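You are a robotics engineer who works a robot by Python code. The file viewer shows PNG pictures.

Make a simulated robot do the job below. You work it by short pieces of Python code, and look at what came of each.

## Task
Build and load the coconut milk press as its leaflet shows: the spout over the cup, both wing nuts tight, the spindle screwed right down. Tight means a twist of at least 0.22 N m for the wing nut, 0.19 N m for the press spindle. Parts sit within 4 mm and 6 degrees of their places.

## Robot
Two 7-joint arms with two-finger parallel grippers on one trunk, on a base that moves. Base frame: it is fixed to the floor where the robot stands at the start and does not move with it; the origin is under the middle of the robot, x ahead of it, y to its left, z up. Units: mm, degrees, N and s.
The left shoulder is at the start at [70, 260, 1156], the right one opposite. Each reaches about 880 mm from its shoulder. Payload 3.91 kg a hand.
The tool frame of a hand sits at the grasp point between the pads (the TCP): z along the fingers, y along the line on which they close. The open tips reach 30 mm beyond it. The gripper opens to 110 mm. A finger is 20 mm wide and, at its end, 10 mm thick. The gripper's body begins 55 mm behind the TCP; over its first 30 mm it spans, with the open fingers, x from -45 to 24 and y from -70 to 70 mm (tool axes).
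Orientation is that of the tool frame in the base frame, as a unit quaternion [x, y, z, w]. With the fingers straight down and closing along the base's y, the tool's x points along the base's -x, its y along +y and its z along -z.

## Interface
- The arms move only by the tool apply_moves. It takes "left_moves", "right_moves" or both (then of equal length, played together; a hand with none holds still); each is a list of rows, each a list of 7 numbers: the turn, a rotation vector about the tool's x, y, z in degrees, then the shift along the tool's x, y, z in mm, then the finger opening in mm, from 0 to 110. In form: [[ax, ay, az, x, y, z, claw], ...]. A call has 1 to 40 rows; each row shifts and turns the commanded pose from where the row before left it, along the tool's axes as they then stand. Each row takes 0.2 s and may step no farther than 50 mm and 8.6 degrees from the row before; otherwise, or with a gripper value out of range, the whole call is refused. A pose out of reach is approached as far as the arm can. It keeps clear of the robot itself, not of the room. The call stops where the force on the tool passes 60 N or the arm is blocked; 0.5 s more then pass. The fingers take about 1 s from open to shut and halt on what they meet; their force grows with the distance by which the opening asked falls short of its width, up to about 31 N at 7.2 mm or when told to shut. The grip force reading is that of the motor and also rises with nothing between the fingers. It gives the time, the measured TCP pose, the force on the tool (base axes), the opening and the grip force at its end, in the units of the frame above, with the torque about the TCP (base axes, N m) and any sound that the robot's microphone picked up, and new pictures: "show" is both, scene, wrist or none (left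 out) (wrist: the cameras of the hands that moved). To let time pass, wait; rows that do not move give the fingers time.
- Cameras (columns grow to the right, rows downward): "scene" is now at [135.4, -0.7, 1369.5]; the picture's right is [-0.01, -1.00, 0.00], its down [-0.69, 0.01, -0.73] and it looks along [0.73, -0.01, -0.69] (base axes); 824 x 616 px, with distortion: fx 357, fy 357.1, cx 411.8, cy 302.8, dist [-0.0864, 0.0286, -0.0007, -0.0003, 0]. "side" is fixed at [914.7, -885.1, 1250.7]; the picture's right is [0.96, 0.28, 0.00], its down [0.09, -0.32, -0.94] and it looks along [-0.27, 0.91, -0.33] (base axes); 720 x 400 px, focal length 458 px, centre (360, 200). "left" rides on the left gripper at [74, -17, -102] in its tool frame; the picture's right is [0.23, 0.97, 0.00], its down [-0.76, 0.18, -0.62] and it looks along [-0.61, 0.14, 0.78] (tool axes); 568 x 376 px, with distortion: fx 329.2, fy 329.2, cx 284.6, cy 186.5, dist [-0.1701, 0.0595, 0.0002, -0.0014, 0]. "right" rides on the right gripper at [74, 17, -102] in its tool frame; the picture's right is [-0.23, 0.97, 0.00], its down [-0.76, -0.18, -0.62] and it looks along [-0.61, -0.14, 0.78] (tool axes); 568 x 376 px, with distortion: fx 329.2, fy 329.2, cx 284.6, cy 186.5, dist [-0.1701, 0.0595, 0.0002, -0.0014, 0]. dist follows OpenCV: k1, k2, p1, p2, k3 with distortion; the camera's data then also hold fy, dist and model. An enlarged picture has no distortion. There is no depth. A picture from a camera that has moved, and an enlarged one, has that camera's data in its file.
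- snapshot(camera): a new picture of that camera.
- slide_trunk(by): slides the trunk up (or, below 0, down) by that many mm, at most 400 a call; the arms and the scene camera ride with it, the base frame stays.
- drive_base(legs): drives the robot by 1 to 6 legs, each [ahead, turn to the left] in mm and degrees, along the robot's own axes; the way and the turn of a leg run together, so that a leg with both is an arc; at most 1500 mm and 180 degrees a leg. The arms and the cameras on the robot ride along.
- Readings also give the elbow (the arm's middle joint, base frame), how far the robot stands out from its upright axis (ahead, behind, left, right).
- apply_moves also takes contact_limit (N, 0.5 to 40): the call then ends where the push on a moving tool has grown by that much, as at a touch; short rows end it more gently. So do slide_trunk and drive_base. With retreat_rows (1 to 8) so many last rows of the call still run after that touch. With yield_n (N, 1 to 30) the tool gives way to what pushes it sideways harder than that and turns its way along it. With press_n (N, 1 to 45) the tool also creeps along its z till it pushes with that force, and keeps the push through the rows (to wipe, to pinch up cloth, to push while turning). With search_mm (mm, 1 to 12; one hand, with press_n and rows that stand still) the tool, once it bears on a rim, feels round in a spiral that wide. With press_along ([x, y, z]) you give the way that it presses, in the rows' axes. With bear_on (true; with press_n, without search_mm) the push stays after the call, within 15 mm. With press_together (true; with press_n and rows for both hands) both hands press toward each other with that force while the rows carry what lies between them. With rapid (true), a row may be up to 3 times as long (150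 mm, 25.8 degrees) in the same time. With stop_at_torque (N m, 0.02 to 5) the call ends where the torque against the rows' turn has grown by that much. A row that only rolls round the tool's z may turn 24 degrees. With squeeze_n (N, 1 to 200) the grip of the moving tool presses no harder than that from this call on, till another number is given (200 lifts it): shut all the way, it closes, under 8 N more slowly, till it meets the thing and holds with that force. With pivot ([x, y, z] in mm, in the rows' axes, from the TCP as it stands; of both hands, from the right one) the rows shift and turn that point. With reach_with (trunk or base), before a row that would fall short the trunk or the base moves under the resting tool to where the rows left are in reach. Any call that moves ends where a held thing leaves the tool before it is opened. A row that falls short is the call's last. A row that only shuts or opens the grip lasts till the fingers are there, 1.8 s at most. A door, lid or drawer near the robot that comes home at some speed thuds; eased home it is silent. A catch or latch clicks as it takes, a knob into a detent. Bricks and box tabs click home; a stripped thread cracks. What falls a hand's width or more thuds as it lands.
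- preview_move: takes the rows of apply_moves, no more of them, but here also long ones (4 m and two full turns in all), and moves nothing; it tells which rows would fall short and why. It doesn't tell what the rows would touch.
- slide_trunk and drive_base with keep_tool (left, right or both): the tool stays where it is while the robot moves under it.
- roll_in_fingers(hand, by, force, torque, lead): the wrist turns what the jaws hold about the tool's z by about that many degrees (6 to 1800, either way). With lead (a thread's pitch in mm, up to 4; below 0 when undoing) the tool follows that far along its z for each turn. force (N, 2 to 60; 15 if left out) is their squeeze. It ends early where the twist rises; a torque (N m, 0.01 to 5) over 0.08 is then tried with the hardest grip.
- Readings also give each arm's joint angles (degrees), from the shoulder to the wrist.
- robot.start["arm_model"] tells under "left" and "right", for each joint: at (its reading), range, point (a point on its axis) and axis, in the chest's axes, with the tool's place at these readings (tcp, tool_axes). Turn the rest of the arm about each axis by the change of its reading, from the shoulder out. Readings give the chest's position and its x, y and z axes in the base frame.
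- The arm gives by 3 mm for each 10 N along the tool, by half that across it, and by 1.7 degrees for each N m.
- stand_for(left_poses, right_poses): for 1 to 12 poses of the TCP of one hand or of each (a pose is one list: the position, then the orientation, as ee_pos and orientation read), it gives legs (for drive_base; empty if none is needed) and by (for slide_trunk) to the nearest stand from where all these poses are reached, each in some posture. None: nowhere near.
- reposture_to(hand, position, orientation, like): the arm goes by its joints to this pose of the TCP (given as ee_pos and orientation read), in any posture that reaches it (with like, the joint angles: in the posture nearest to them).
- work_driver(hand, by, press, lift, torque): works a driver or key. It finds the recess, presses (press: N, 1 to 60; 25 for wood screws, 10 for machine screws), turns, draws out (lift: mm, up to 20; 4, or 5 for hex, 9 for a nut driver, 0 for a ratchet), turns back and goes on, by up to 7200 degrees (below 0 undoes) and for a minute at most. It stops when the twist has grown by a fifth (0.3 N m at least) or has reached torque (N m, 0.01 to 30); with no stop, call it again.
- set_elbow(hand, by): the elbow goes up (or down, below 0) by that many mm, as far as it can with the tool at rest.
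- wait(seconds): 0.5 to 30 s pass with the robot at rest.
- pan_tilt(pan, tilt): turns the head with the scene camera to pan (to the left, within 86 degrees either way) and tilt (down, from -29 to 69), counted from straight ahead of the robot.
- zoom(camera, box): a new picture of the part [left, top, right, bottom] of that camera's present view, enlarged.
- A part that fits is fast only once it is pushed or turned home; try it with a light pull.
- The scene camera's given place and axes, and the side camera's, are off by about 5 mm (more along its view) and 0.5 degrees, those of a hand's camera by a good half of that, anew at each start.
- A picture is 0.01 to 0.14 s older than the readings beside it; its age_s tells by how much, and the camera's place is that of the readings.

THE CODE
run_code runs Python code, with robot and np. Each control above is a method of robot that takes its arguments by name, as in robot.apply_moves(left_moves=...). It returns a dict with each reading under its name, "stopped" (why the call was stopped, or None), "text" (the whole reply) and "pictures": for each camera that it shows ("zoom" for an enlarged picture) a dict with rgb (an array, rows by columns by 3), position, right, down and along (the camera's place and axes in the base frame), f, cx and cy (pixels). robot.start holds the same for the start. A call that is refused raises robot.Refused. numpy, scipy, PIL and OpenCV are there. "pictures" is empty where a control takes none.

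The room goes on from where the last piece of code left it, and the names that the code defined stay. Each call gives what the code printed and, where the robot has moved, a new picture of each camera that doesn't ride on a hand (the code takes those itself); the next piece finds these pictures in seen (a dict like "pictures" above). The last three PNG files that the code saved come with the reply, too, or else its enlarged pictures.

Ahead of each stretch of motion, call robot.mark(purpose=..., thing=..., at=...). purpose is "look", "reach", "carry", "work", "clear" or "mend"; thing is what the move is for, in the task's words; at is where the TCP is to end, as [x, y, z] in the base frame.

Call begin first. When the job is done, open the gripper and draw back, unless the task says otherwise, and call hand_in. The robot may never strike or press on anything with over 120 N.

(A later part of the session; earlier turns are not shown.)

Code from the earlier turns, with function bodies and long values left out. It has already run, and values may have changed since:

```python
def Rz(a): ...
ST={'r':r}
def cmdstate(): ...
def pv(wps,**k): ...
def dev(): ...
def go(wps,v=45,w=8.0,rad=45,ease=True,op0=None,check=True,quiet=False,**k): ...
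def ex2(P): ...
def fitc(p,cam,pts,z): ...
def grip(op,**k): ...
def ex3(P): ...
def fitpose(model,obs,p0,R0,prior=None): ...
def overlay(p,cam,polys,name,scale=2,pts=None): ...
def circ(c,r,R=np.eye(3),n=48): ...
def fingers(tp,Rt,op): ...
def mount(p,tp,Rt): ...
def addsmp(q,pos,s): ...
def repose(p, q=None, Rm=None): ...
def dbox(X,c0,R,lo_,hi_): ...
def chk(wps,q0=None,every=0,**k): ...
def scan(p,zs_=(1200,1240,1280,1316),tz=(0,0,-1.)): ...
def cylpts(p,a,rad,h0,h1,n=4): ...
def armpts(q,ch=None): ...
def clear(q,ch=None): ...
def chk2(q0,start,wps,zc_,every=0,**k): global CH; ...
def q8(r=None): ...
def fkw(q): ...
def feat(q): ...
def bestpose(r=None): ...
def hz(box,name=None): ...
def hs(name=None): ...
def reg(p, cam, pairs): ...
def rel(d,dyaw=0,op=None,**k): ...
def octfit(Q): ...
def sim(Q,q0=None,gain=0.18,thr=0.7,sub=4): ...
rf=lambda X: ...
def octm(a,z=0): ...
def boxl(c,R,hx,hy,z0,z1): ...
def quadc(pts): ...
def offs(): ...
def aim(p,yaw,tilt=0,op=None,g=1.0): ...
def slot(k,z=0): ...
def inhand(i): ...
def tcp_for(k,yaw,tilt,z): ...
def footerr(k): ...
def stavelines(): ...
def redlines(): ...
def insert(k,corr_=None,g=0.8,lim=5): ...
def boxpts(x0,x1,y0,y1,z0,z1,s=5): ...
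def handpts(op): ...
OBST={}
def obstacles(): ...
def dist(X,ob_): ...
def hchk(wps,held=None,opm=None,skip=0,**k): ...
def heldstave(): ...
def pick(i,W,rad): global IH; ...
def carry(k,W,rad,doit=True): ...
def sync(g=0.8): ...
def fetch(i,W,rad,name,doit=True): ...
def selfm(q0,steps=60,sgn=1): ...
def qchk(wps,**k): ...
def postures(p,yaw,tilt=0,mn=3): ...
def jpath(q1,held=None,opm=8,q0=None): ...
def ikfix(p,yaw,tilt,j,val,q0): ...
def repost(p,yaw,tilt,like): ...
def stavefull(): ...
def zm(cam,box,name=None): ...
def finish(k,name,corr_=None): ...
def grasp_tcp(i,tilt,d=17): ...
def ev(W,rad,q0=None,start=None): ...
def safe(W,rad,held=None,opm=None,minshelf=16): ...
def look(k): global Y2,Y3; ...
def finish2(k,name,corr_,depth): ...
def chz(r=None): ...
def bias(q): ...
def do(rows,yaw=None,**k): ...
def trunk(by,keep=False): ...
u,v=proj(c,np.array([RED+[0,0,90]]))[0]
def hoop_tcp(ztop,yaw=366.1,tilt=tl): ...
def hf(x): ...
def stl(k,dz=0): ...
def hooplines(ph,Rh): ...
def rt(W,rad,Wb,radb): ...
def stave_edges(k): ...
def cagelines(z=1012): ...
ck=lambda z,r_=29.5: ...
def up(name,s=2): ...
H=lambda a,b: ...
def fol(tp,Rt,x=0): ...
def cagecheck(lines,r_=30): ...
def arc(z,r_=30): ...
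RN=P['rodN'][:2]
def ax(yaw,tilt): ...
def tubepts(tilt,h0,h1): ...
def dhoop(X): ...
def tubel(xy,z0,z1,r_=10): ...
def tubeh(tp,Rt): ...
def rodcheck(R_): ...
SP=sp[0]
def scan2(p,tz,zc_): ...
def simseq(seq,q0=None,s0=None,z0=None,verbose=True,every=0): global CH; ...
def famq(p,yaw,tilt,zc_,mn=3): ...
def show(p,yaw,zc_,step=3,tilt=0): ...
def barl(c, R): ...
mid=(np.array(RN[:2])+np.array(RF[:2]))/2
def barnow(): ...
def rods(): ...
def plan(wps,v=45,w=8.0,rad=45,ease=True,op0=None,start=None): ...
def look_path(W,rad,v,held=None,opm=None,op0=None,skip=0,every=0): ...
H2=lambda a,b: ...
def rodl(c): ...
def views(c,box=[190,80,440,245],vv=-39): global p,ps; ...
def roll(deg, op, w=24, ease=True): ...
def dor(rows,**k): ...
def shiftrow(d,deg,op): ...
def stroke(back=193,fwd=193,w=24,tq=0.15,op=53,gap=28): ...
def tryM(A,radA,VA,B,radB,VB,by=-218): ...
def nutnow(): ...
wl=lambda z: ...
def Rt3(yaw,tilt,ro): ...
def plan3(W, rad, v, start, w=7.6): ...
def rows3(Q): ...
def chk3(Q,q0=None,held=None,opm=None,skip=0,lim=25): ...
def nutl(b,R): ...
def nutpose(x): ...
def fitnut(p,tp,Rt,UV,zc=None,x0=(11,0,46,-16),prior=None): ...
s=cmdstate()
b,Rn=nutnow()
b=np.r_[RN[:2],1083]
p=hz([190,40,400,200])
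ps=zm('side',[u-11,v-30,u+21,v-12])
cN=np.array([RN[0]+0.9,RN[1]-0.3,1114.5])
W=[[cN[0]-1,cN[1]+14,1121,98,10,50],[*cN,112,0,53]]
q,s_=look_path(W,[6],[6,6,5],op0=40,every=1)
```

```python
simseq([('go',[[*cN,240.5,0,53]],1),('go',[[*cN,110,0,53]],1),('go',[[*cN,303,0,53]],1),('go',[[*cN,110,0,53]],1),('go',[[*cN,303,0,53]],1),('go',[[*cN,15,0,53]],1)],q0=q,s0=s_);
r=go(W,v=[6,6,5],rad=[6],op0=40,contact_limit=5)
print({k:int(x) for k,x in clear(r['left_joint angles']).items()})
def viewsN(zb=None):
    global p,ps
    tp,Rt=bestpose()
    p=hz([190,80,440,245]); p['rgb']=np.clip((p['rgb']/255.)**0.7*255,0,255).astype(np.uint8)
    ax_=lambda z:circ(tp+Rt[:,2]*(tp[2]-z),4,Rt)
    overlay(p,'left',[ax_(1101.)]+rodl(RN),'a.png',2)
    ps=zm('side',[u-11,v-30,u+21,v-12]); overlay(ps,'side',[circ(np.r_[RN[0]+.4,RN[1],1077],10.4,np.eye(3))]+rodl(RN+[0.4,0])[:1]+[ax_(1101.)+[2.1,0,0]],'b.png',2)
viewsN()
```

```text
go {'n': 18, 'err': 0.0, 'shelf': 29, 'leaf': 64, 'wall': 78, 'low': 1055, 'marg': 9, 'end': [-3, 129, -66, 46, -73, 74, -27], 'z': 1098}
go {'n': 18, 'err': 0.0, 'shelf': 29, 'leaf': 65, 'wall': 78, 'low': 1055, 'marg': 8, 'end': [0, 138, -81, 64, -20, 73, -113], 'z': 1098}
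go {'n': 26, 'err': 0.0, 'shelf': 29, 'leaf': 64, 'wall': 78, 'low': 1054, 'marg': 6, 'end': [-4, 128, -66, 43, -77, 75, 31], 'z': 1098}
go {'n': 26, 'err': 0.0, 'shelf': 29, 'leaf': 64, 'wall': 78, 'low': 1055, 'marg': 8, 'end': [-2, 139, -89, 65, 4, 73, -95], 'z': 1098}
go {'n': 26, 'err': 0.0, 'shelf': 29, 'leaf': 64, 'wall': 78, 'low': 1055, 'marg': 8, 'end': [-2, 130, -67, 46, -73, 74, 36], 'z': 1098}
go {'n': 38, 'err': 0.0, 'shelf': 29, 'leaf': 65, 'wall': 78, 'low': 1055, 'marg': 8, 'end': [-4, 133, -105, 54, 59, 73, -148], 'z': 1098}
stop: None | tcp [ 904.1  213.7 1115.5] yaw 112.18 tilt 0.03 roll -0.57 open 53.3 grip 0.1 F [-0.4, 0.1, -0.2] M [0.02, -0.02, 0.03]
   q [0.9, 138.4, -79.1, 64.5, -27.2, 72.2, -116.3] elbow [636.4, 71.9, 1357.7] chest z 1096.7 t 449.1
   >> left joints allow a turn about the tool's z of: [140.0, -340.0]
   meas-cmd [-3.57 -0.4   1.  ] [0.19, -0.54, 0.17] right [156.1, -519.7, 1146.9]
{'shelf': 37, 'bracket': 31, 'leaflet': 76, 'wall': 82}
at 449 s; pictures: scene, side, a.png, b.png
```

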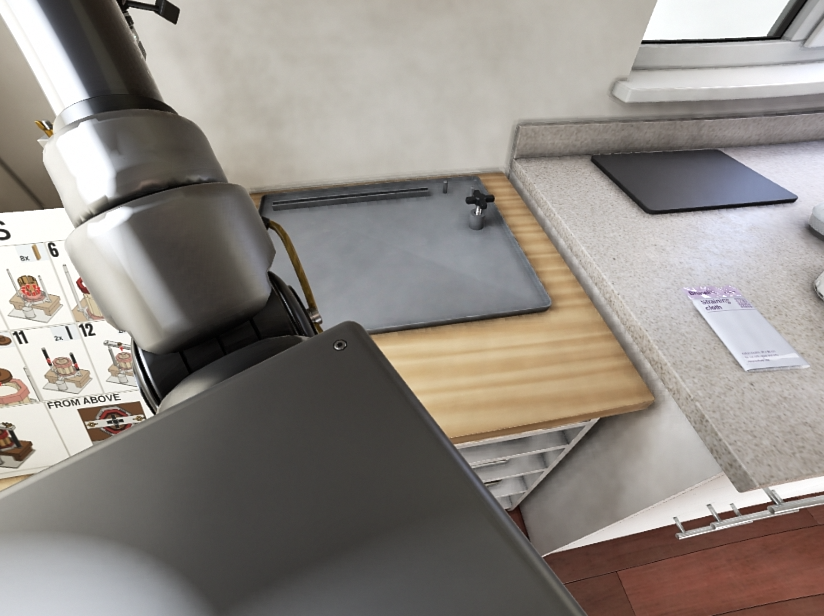

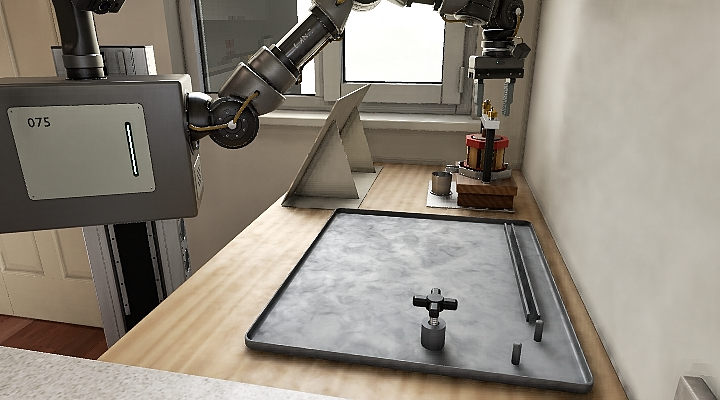

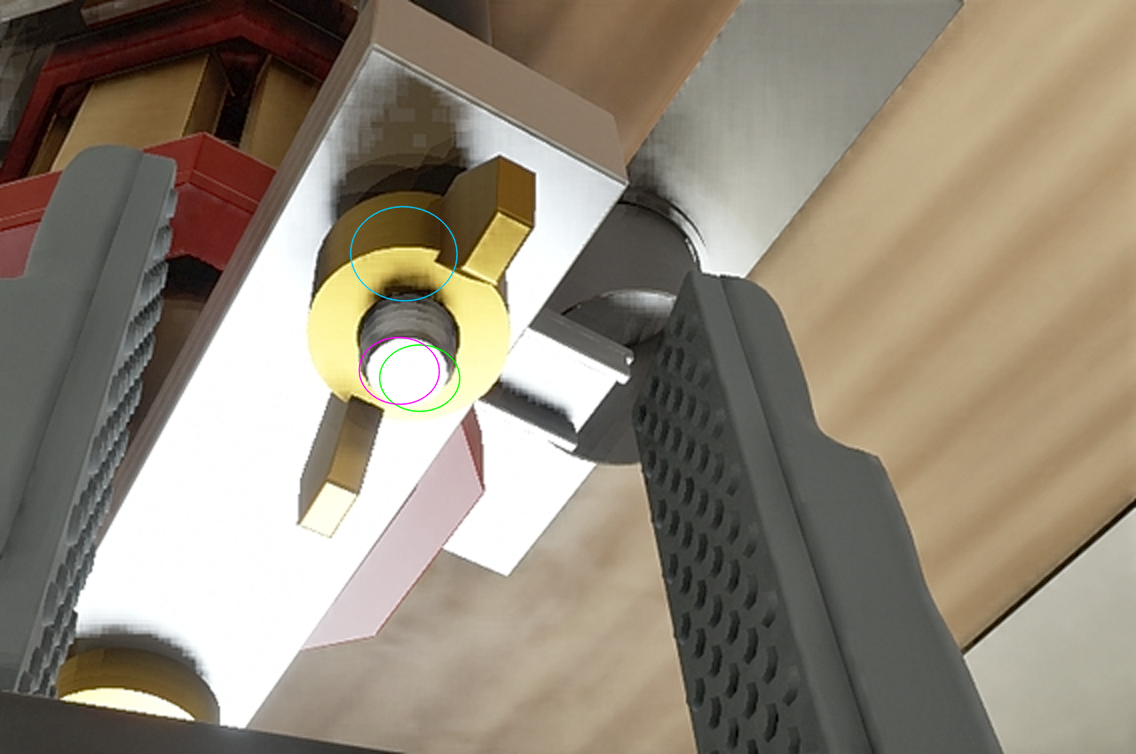

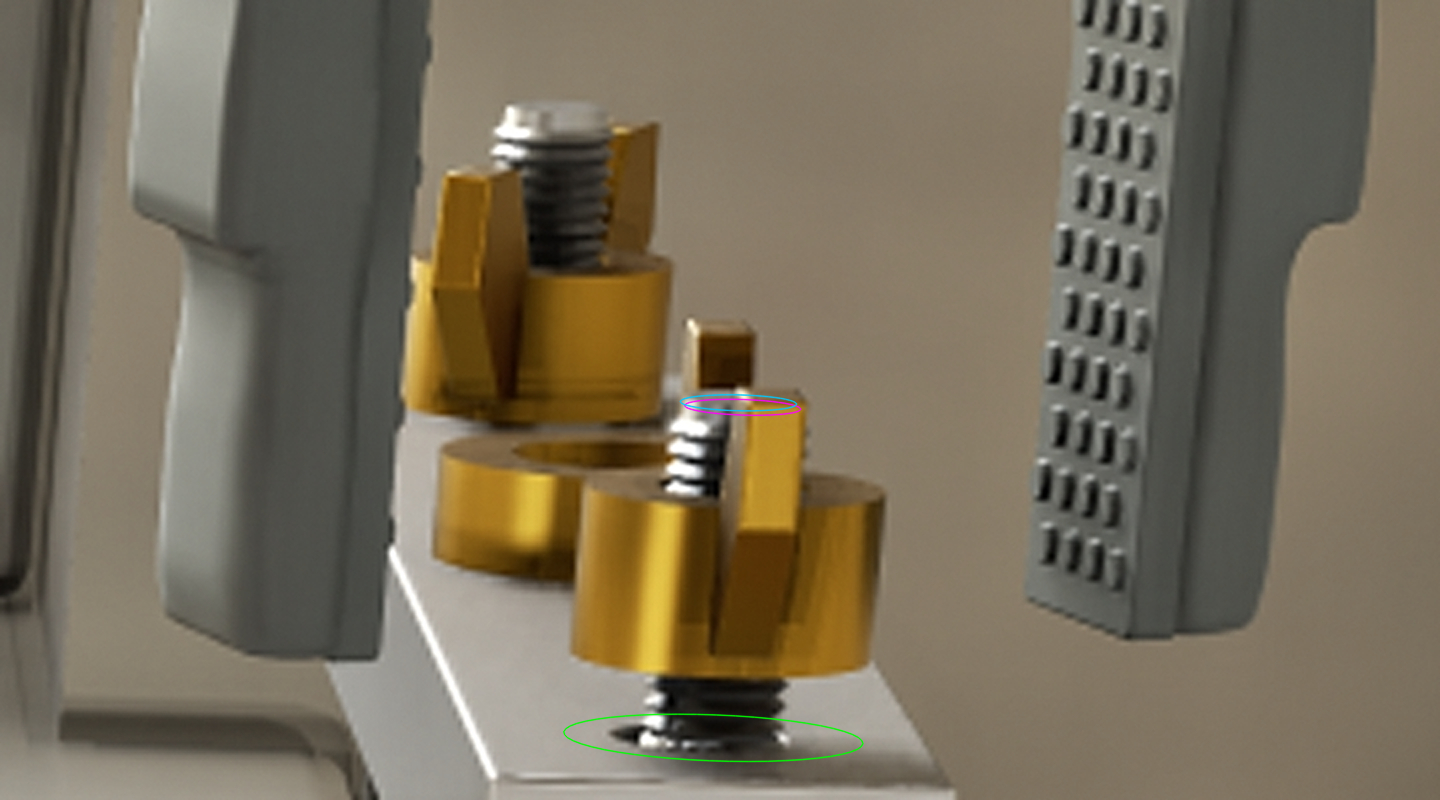

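```python
r=dor([shiftrow([0.9,0.3,0],-8,53)]+roll(-(240.5-112-8),53)+[[0,0,0,0,0,0,28]])
if not r['stopped'] and abs(r['left_opening']-28)<1.5 and np.abs(r['left_contact_force']).max()<3:
    r=dor(roll(130.5,28,w=20),stop_at_torque=0.15)
viewsN(); print({k:int(x) for k,x in clear(r['left_joint angles']).items()})
```

```text
stop: None | tcp [ 906.7  214.1 1114.8] yaw 240.5 open 28.5 grip 0.0 F [-0.1, -0.6, 0.2] M [0.01, -0.03, -0.02] q [-1, 130, -66, 48, -71, 72, -24] t 451.5 []
stop: None | tcp [ 906.2  214.1 1114.7] yaw 110.0 open 28.1 grip 1.2 F [0.0, -0.4, 1.0] M [-0.01, 0.02, 0.02] q [0, 139, -84, 66, -12, 73, -107] t 453.5 []
{'shelf': 39, 'bracket': 33, 'leaflet': 78, 'wall': 82}
at 454 s; pictures: scene, side, a.png, b.png
```

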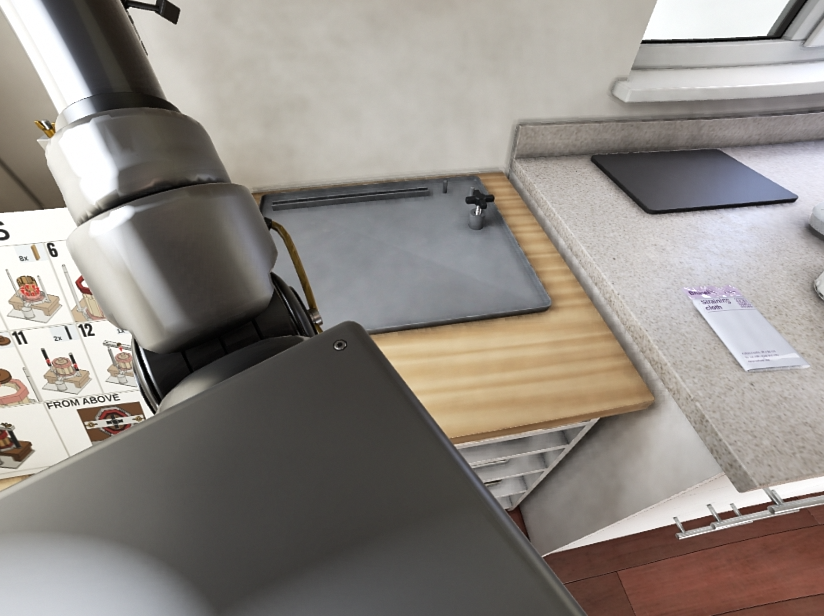

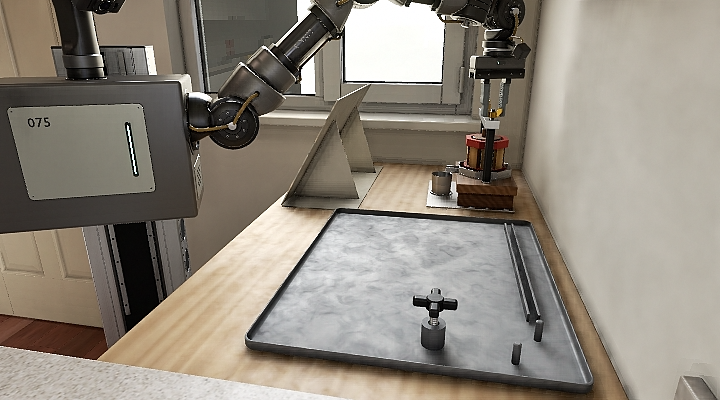

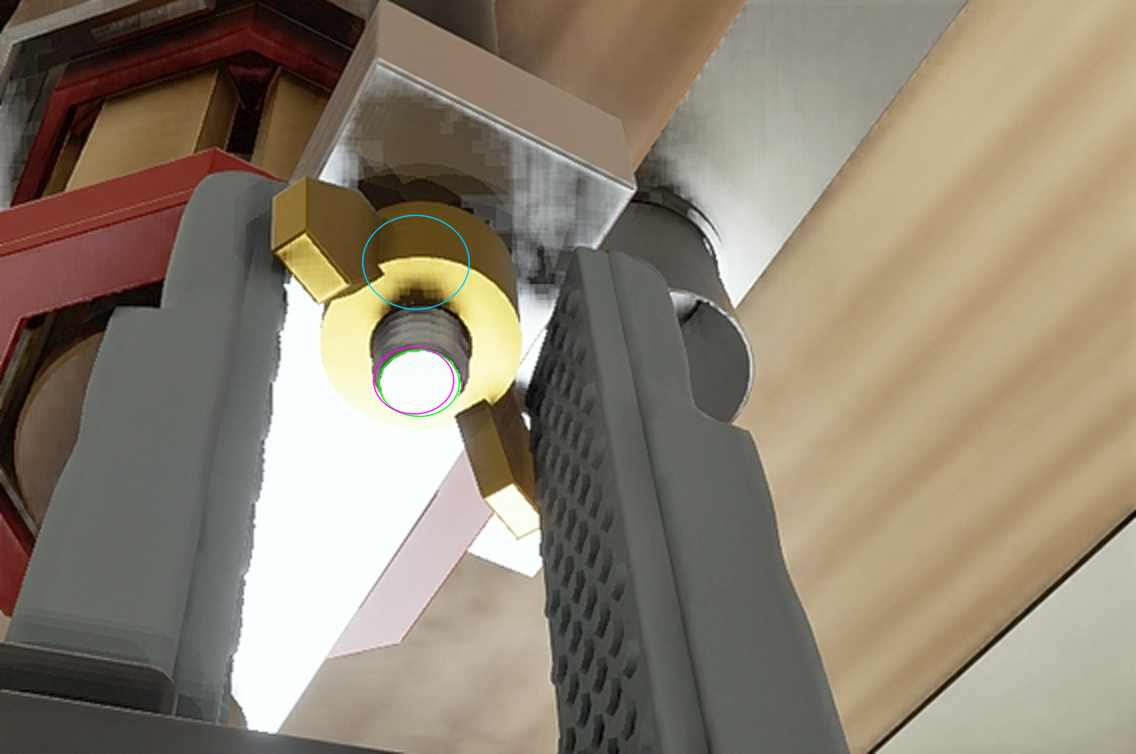

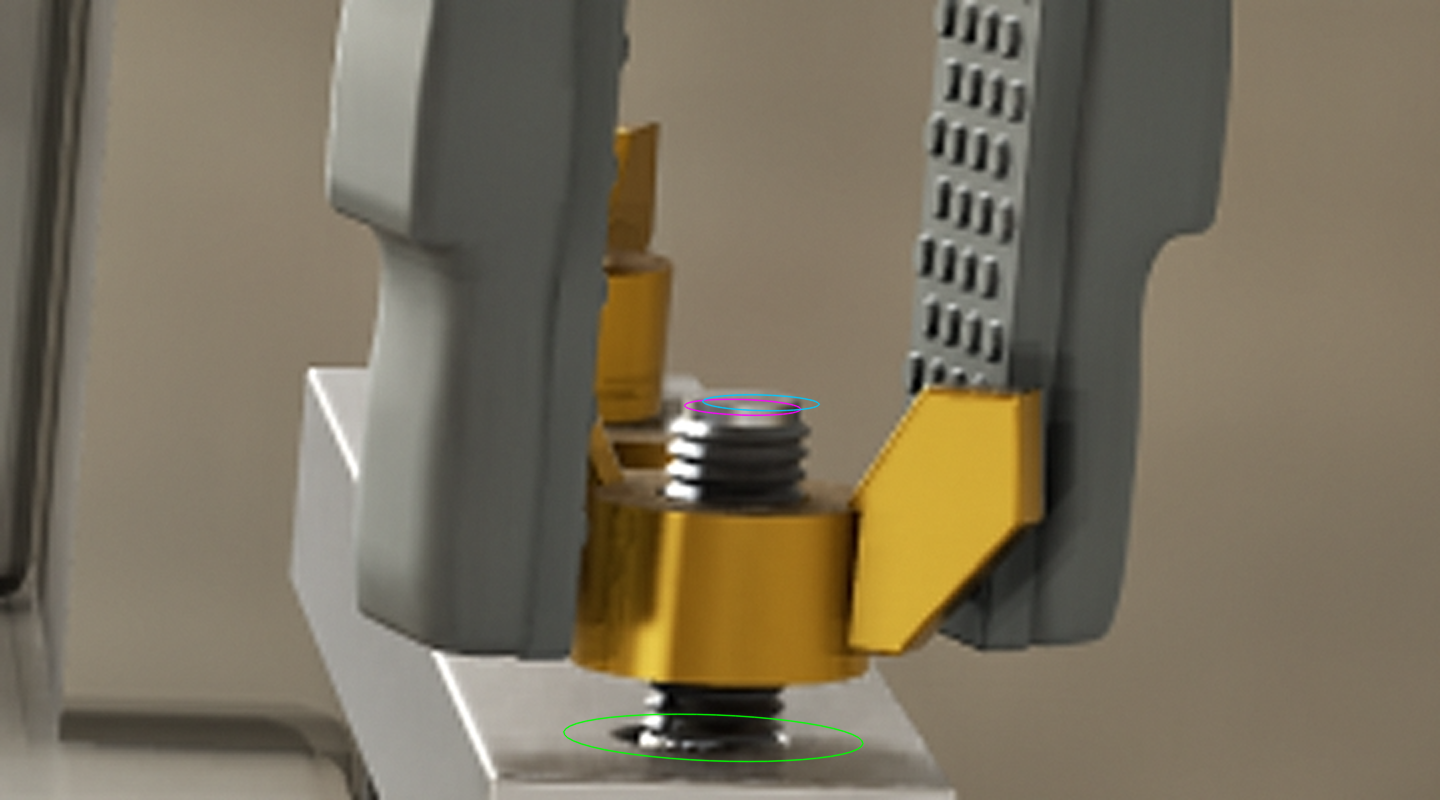

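```python
for i in range(6):
    r=stroke()
    c_=clear(ST['r']['left_joint angles'])
    if r is None or r['stopped'] or np.abs(r['left_contact_force']).max()>3.5 or min(c_['shelf'],c_['bracket'])<20: print('halt',i,c_); break
viewsN()
```

```text
stop: None | tcp [ 906.7  213.9 1115. ] yaw 303.3 open 28.1 grip 0.2 F [-0.1, 0.2, -0.1] M [-0.04, 0.03, -0.03] q [0, 131, -66, 49, -71, 72, 39] t 457.1 []
stop: None | tcp [ 906.7  213.9 1115.2] yaw 110.0 open 28.6 grip 0.4 F [-0.9, -0.4, 0.6] M [0.01, -0.01, 0.05] q [-2, 139, -92, 65, 15, 73, -88] t 459.3 []
stop: None | tcp [ 907.1  214.2 1114.4] yaw 303.1 open 28.6 grip 0.1 F [-0.2, 0.0, -0.5] M [0.0, 0.02, -0.02] q [-1, 131, -68, 49, -68, 73, 41] t 462.8 []
stop: None | tcp [ 906.3  213.9 1114. ] yaw 110.0 open 28.2 grip 0.8 F [-1.1, -0.4, 0.7] M [-0.01, 0.04, 0.05] q [-3, 139, -93, 65, 16, 73, -87] t 465.0 []
stop: None | tcp [ 906.7  213.9 1115.3] yaw 303.1 open 28.2 grip 0.1 F [0.0, 0.7, 0.1] M [-0.02, 0.02, 0.04] q [-1, 131, -67, 48, -70, 73, 39] t 468.6 []
stop: None | tcp [ 905.9  214.5 1114.6] yaw 110.0 open 28.4 grip 0.5 F [1.0, 1.3, -0.1] M [0.0, -0.01, 0.03] q [-2, 139, -92, 65, 15, 73, -88] t 470.8 []
stop: None | tcp [ 906.3  213.9 1115.6] yaw 303.3 open 28.3 grip 0.0 F [0.2, 1.1, 0.2] M [0.01, -0.01, 0.02] q [-1, 131, -67, 50, -68, 73, 41] t 474.4 []
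stop: None | tcp [ 906.3  214.2 1114.1] yaw 110.0 open 28.0 grip 0.2 F [0.2, 0.1, -0.4] M [0.0, 0.02, 0.03] q [-3, 139, -93, 65, 17, 73, -86] t 476.6 []
stop: None | tcp [ 906.1  214.7 1114.7] yaw 303.4 open 28.0 grip 0.0 F [-0.2, 0.3, 0.5] M [0.0, -0.01, 0.01] q [0, 131, -67, 50, -69, 72, 40] t 480.2 []
stop: None | tcp [ 906.   214.1 1114.4] yaw 110.0 open 27.7 grip 0.5 F [-1.2, 0.4, 0.1] M [-0.01, 0.02, 0.01] q [-3, 139, -93, 65, 16, 73, -87] t 482.5 []
stop: None | tcp [ 907.4  214.2 1114.7] yaw 303.0 open 27.7 grip 0.0 F [-0.1, -0.3, 0.8] M [-0.03, -0.04, 0.02] q [0, 131, -67, 50, -67, 72, 42] t 486.0 []
stop: None | tcp [ 905.9  214.4 1114.1] yaw 110.0 open 27.8 grip 0.1 F [0.0, -0.6, 0.1] M [-0.02, 0.02, 0.0] q [-3, 139, -93, 65, 18, 73, -86] t 488.2 []
at 488 s; pictures: scene, side, a.png, b.png
```

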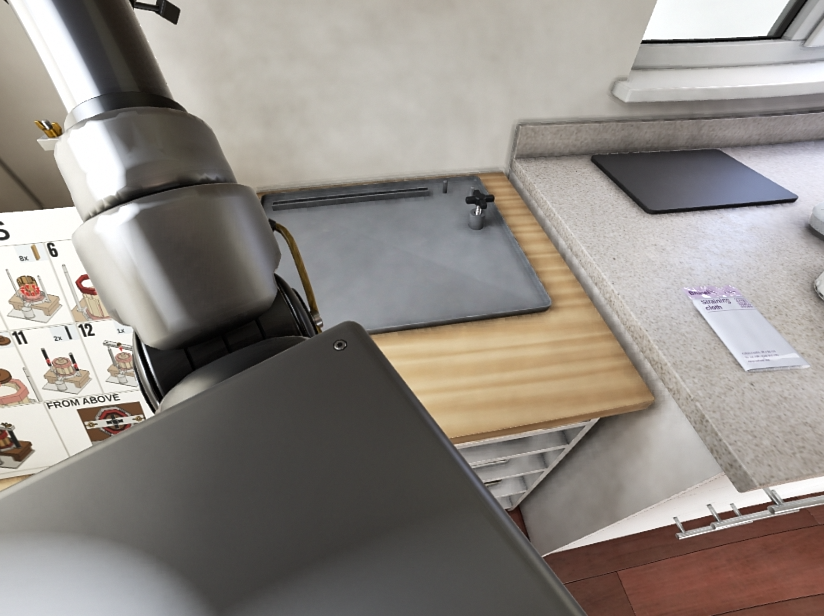

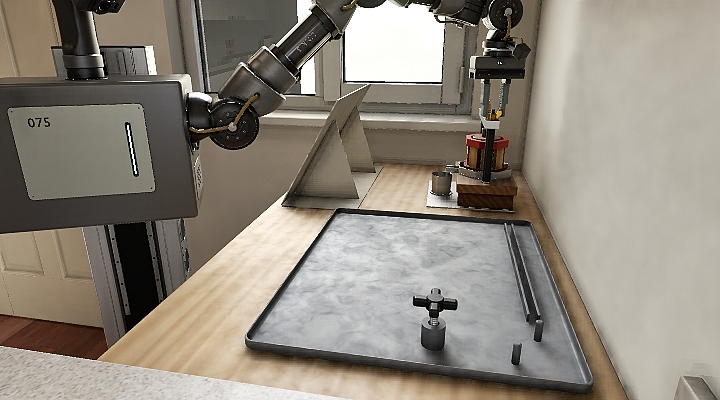

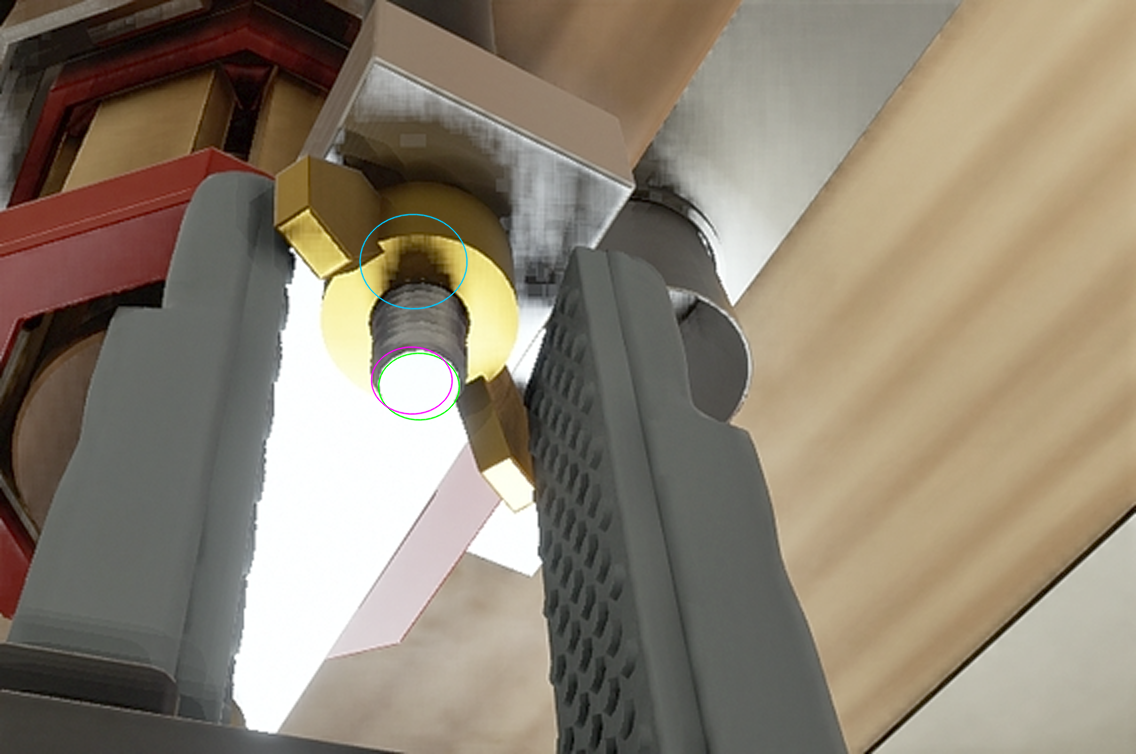

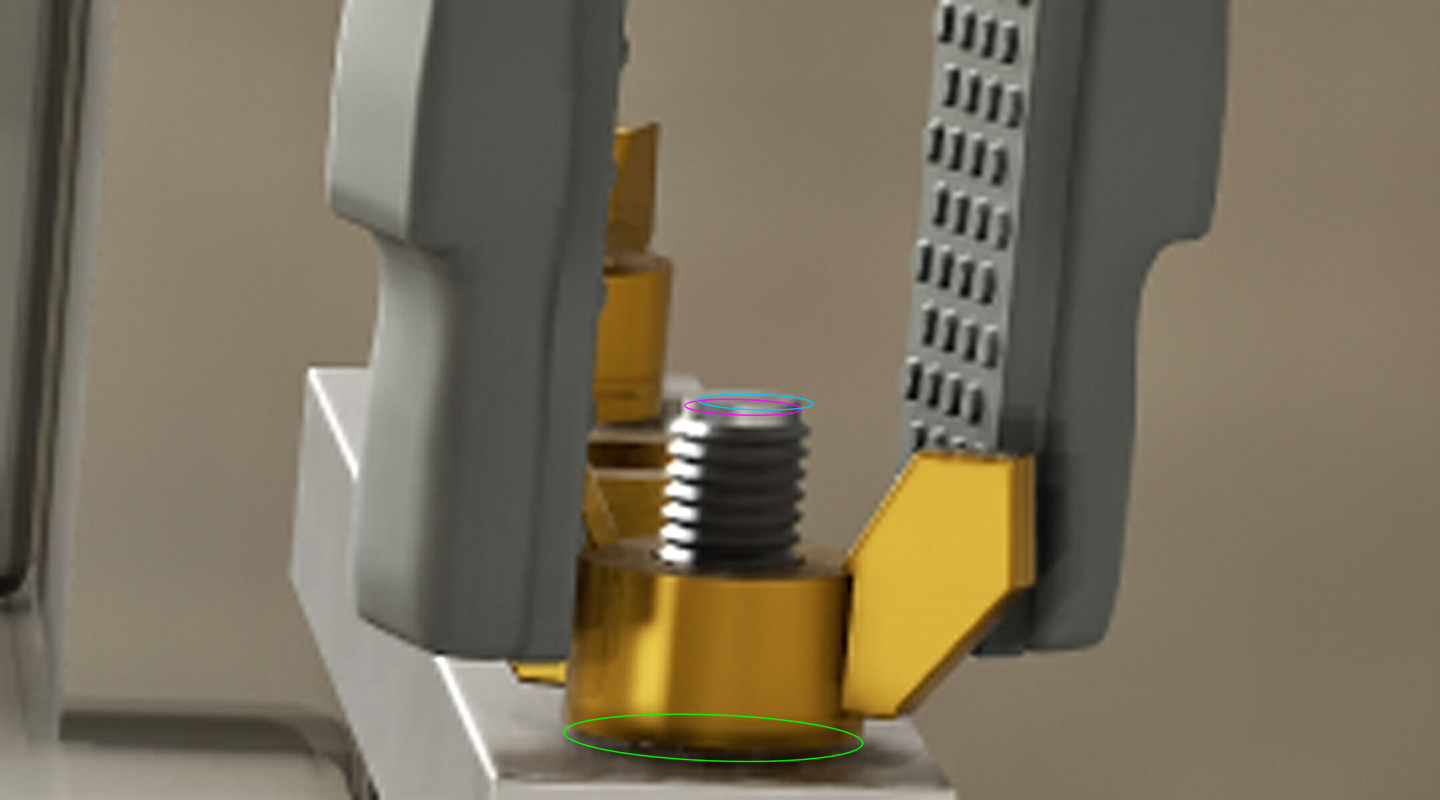

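```python
r=dor([[0,0,0,0,0,0,53]]+roll(-193,53)+[[0,0,0,0,0,0,28]])
rows=[[0,0,float(d),0,0,0,28] for d in [13,24,24,24,24,24,22,18,14,11,9,7,6,5,4,4,4]+[3]*17]
print(sum(x[2] for x in rows), robot.preview_move(left_moves=rows)['text'])
r=dor(rows,stop_at_torque=0.25)
print([l for l in r['text'].split('\n') if 'allow' in l],{k:int(x) for k,x in clear(r['left_joint angles']).items()})
```

```text
stop: None | tcp [ 906.1  214.6 1114. ] yaw 303.0 open 27.8 grip 0.1 F [-0.7, -0.1, -0.7] M [0.04, 0.01, -0.05] q [0, 131, -67, 50, -69, 72, 40] t 491.8 []
288.0 every row is in reach
stop: stopped in row 30 (left hand): the torque grew by the amount asked; the commanded pose is now the measured one | tcp [ 905.6  214.1 1113.9] yaw 32.0 open 28.6 grip 2.2 F [0.0, -0.4, 0.7] M [0.01, 0.02, 0.12] q [-4, 135, -104, 58, 51, 72, -138] t 499.3 []
["left joints allow a turn about the tool's z of: [60.0, -360.0]"] {'shelf': 48, 'bracket': 48, 'leaflet': 73, 'wall': 89}
at 499 s; pictures: scene, side
```

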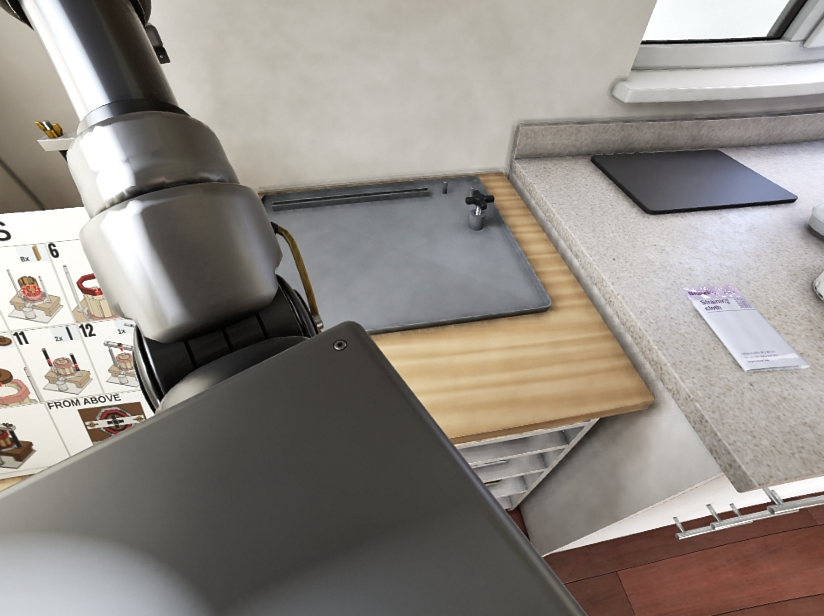

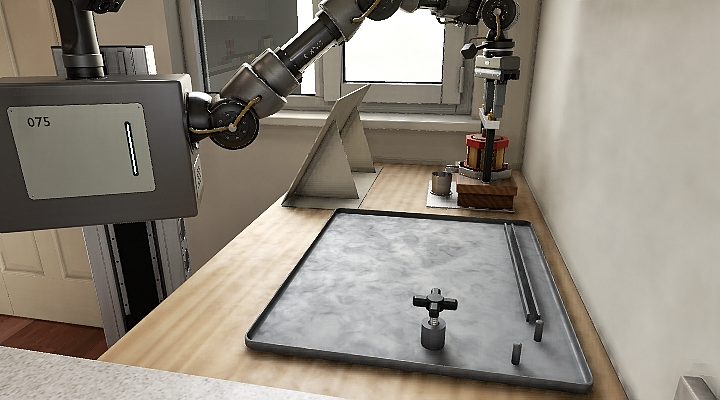

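```python
r=dor([[0,0,2.,0,0,0,28]]*4+[[0,0,0,0,0,0,28]]*2,stop_at_torque=0.35)
```

```text
stop: None | tcp [ 906.2  214.  1114.8] yaw 24.5 open 28.9 grip 3.6 F [-0.7, -0.1, 0.6] M [0.01, 0.03, 0.33] q [-4, 134, -104, 57, 55, 72, -143] t 501.4 []
at 501 s; pictures: scene, side
```

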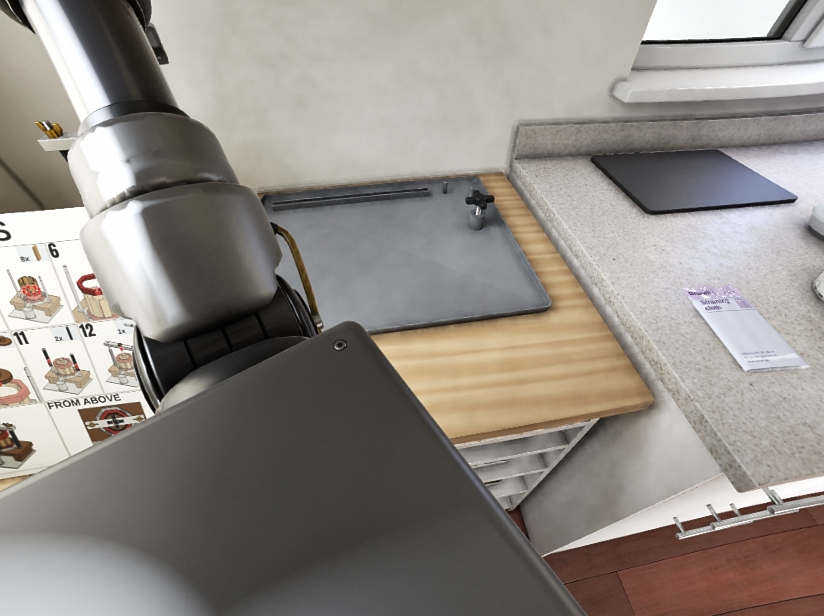

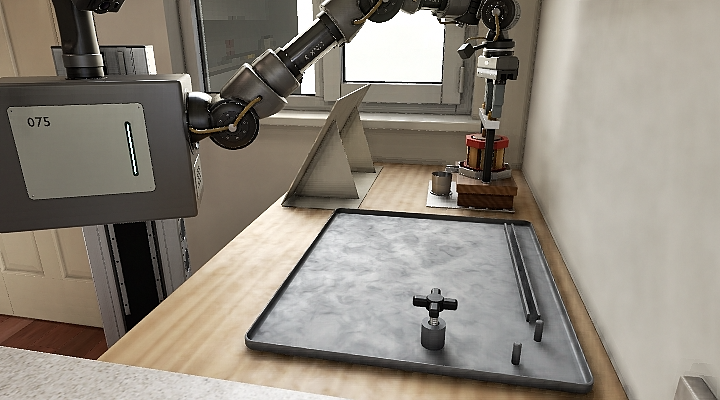

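```python
r=robot.wait(seconds=0.5); ST['r']=r; print(r['left_moment'],r['left_finger_force'])
ps=zm('side',[434-63,318-35,434+63,318+35]); up_=ps
def spl(c,R):  # c: top centre of the handle
    L=[circ(c,8,R),circ(c+R@[0,0,-70.7],6,R)]
    for k in range(4):
        Rk=R@Rz(90*k); L.append(np.array([c+Rk@[x,y,-7] for x,y in [(8,6),(29,6),(29,-6),(8,-6)]]))
    return L
overlay(ps,'side',spl(SP,Rz(5)),'b.png',2)
pc=zm('scene',[479-32,210-24,479+32,210+24]); overlay(pc,'scene',spl(SP,Rz(5)),'c.png',1)
```

```text
[-0.05, 0.06, 0.3] 3.5
at 502 s; pictures: scene, side, b.png, c.png
```

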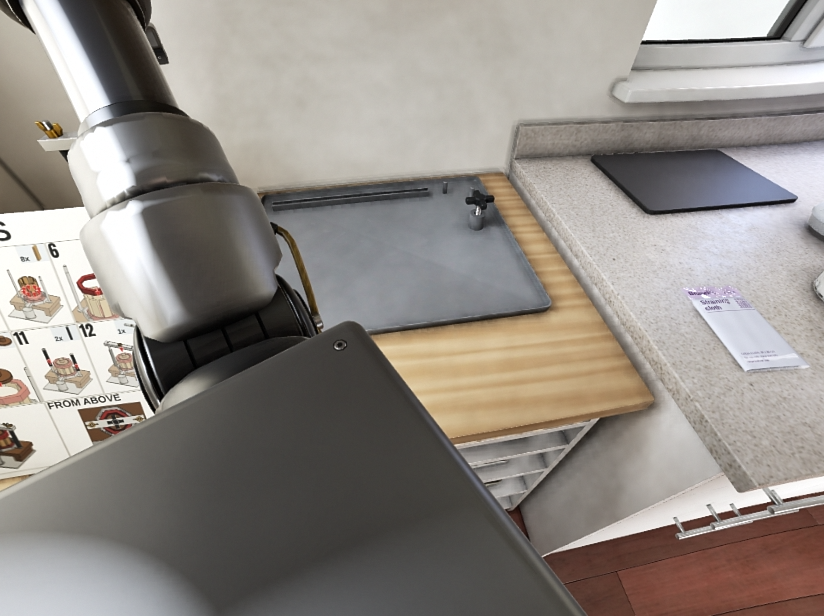

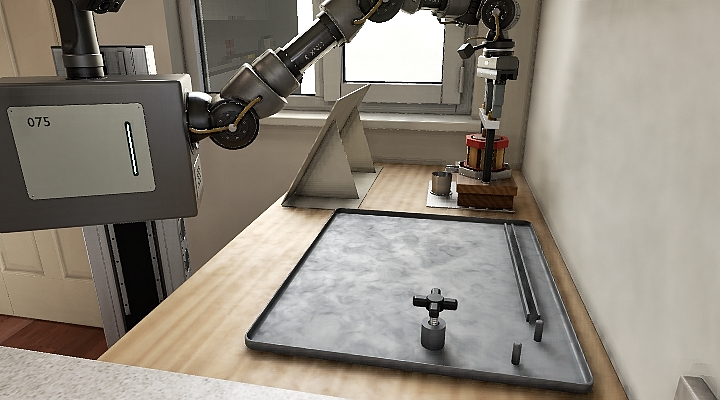

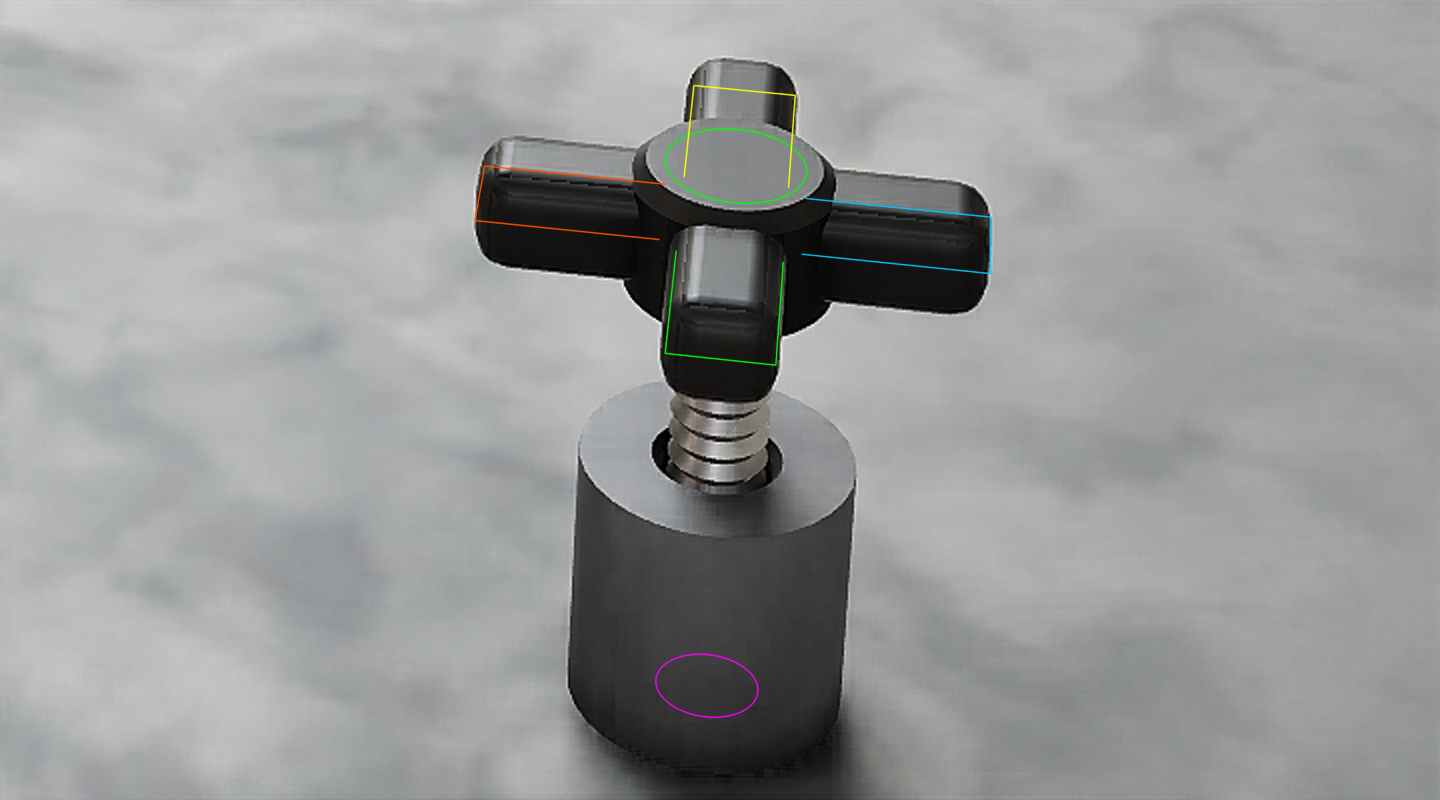

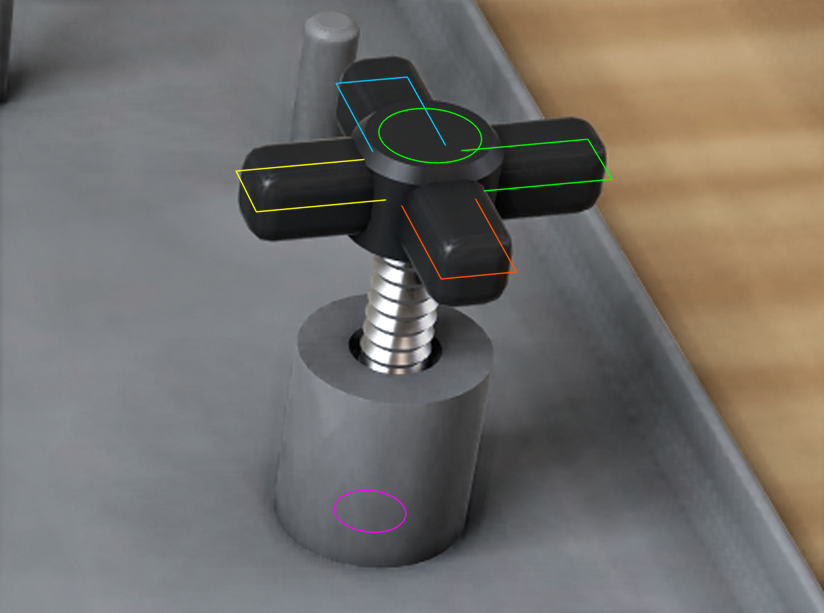

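```python
OBST['nutN']=('cyl',np.r_[RN[:2],1077.],22,1100.6)
for zc_ in (1097,1160):
    show(np.r_[SP[:2],947],230,zc_,3)
    show(np.r_[mid,1176],230,zc_,3)
    show(np.r_[mid,1125],230,zc_,4)
```

```text
-- [ 860. -358.  947.] 1097 10
   [ 127   44 -143   76  -72   31   45] m4 sh132 lf123 wl184 [ 737 -148 1249]
   [-47 143  18  80 -52  39  55] m3 sh133 lf127 wl184 [ 713 -161 1287]
   [124   7 130  81  50  40 110] m16 sh168 lf137 wl176 [ 621 -302 1290]
   [112   3 106  73  80  26 125] m4 sh161 lf139 wl175 [ 619 -342 1230]
-- [ 898.  299. 1176.] 1097 17
   [ -2 122 -99  22 -41 104 -25] m9 sh20 lf43 wl82 [ 690  108 1273]
   [  2 128 -96  33 -27  96 -10] m18 sh16 lf53 wl81 [ 669  107 1306]
   [  5 131 -97  37 -10  93   5] m16 sh26 lf53 wl81 [ 654  113 1319]
   [   8  131 -100   38    6   93   20] m15 sh40 lf51 wl84 [ 646  123 1320]
   [  11  130 -102   34   23   95   35] m17 sh59 lf45 wl90 [ 643  137 1310]
   [  17  126 -102   26   38  101   50] m13 sh68 lf30 wl90 [ 648  156 1285]
-- [ 898.  299. 1125.] 1097 25
   [ -6 116 -99  19 -62 105 -45] m7 sh58 lf31 wl83 [ 710  109 1235]
   [  2 126 -90  38 -45  87 -25] m20 sh43 lf50 wl82 [ 677  107 1295]
   [  5 130 -93  47 -23  83  -5] m16 sh47 lf54 wl81 [ 656  111 1318]
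   [  6 132 -99  49   1  82  15] m15 sh60 lf54 wl83 [ 646  117 1325]
   [   9  131 -105   46   25   83   35] m16 sh78 lf49 wl90 [ 644  129 1317]
   [  14  127 -109   37   46   88   55] m20 sh90 lf34 wl90 [ 646  151 1293]
   [  28  118 -103   17   63  109   75] m4 sh90 lf0 wl83 [ 662  181 1227]
-- [ 860. -358.  947.] 1160 10
   [ 116   48 -133   76  -72   22   45] m11 sh107 lf131 wl184 [ 756 -146 1262]
   [-52 142  15  82 -43  35  60] m4 sh101 lf137 wl182 [ 725 -173 1322]
   [117   7 130  81  51  32 110] m17 sh159 lf142 wl176 [ 632 -322 1310]
   [103   2 103  73  81  16 125] m3 sh160 lf144 wl175 [ 623 -358 1239]
-- [ 898.  299. 1176.] 1160 25
   [ -5 118 -94  24 -63  99 -45] m11 sh6 lf78 wl83 [ 707  106 1307]
   [  1 125 -88  37 -51  86 -30] m22 sh4 lf89 wl81 [ 682  108 1350]
   [  4 129 -90  45 -35  82 -15] m18 sh8 lf95 wl82 [ 663  111 1372]
   [  6 131 -94  50 -18  81   0] m15 sh10 lf98 wl81 [ 652  114 1384]
   [  6 132 -99  51   1  80  15] m15 sh20 lf98 wl83 [ 646  117 1387]
   [   7  131 -104   49   19   81   30] m15 sh32 lf95 wl88 [ 645  124 1383]
   [  10  129 -108   45   37   82   45] m17 sh47 lf89 wl90 [ 646  136 1370]
   [  15  126 -111   36   52   87   60] m21 sh66 lf79 wl88 [ 649  155 1347]
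   [  26  120 -108   22   64  101   75] m10 sh67 lf58 wl83 [ 657  180 1302]
-- [ 898.  299. 1125.] 1160 30
   [ -9 109 -97  16 -78 106 -60] m3 sh56 lf55 wl72 [ 723  115 1250]
   [  6 121 -82  38 -65  76 -40] m18 sh22 lf81 wl82 [ 688  120 1327]
   [  9 127 -86  50 -44  73 -20] m20 sh28 lf88 wl82 [ 664  125 1359]
   [  8 130 -93  56 -19  72   0] m17 sh38 lf93 wl80 [ 653  122 1375]
   [   6  130 -101   57    7   72   20] m16 sh44 lf95 wl84 [ 652  120 1378]
   [   6  128 -110   53   33   72   40] m19 sh56 lf91 wl90 [ 657  126 1368]
   [   9  124 -118   44   56   74   60] m23 sh71 lf81 wl88 [ 662  143 1343]
   [  22  118 -120   27   74   85   80] m10 sh91 lf57 wl82 [ 662  177 1297]
at 502 s; pictures: none, as the robot has not moved
```

```python
s=cmdstate(); print(s)
for z in (947,965,980,995):
    F=famq(np.r_[SP[:2],z],230,0,1097.,mn=0); F=F[F[:,1]>87] if len(F) else F
    print(z,[np.round(f[:8]).astype(int).tolist() for f in F])
for yw in (140,230):
    W=[[*(s[:3]+[0,0,22]),40,0,53],[890,120,1110,90,0,53],[905,-120,1020,(yw+90)/2,0,53],[SP[0]+8,SP[1]+45,975,yw,0,53],[SP[0],SP[1],972,yw,0,53]]
    rad=[8,50,90,20]; V=[8,12,35,42,18,8]
    q,s_=look_path(W,rad,V,op0=53,skip=12)
    simseq([('go',[[SP[0],SP[1],947,yw,0,53]],1),('go',[[SP[0],SP[1],990,yw,0,53]],1,dict(v=10))],q0=q,s0=s_)
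```

```text
[ 905.3   214.5  1114.4    24.05   -0.29   28.  ]
947 [[-45, 146, 10, 82, -43, 42, 60, 1], [-47, 143, 18, 80, -52, 39, 55, 4], [-49, 140, 27, 78, -62, 36, 50, 7], [-53, 136, 37, 76, -72, 31, 45, 11], [-59, 133, 52, 72, -83, 24, 40, 1]]
965 [[-45, 144, 15, 80, -52, 42, 55, 3], [-47, 141, 24, 78, -61, 39, 50, 6], [-50, 138, 34, 75, -71, 34, 45, 9], [-56, 135, 47, 72, -81, 28, 40, 3]]
980 [[-43, 146, 14, 80, -51, 44, 55, 1], [-45, 143, 21, 78, -61, 41, 50, 4], [-48, 140, 31, 75, -70, 37, 45, 7], [-53, 137, 43, 72, -80, 31, 40, 4]]
995 [[-43, 144, 19, 77, -60, 44, 50, 3], [-46, 142, 28, 75, -69, 40, 45, 5], [-50, 139, 38, 71, -79, 34, 40, 5]]
go {'n': 26, 'err': 35.6, 'shelf': 24, 'leaf': 72, 'wall': 59, 'low': 1048, 'marg': 0, 'end': [-66, 147, -17, 33, 84, 85, 66], 'z': 1098}
   hand: {'spin': 8.5, 'bar': 22.0, 'nutN': 0.0, 'rodN': 14.3}
26 rows: every row is in reach
go {'n': 1, 'err': 35.7, 'shelf': 183, 'leaf': 132, 'wall': 82, 'low': 1048, 'marg': 0, 'end': [-66, 147, -23, 35, 84, 78, 62], 'z': 1098}
go {'n': 6, 'err': 34.5, 'shelf': 181, 'leaf': 132, 'wall': 84, 'low': 1048, 'marg': 0, 'end': [-66, 147, -12, 31, 84, 91, 69], 'z': 1098}
go {'n': 31, 'err': 35.6, 'shelf': 24, 'leaf': 72, 'wall': 59, 'low': 1048, 'marg': 0, 'end': [-66, 147, -17, 33, 84, 85, 156], 'z': 1098}
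   hand: {'spin': 8.5, 'bar': 22.0, 'nutN': 0.0, 'rodN': 14.4}
31 rows: every row is in reach
go {'n': 1, 'err': 35.7, 'shelf': 183, 'leaf': 132, 'wall': 82, 'low': 1048, 'marg': 0, 'end': [-66, 147, -23, 35, 84, 78, 153], 'z': 1098}
go {'n': 6, 'err': 34.5, 'shelf': 181, 'leaf': 132, 'wall': 84, 'low': 1048, 'marg': 0, 'end': [-66, 147, -12, 31, 84, 91, 159], 'z': 1098}
at 502 s; pictures: scene, side
```

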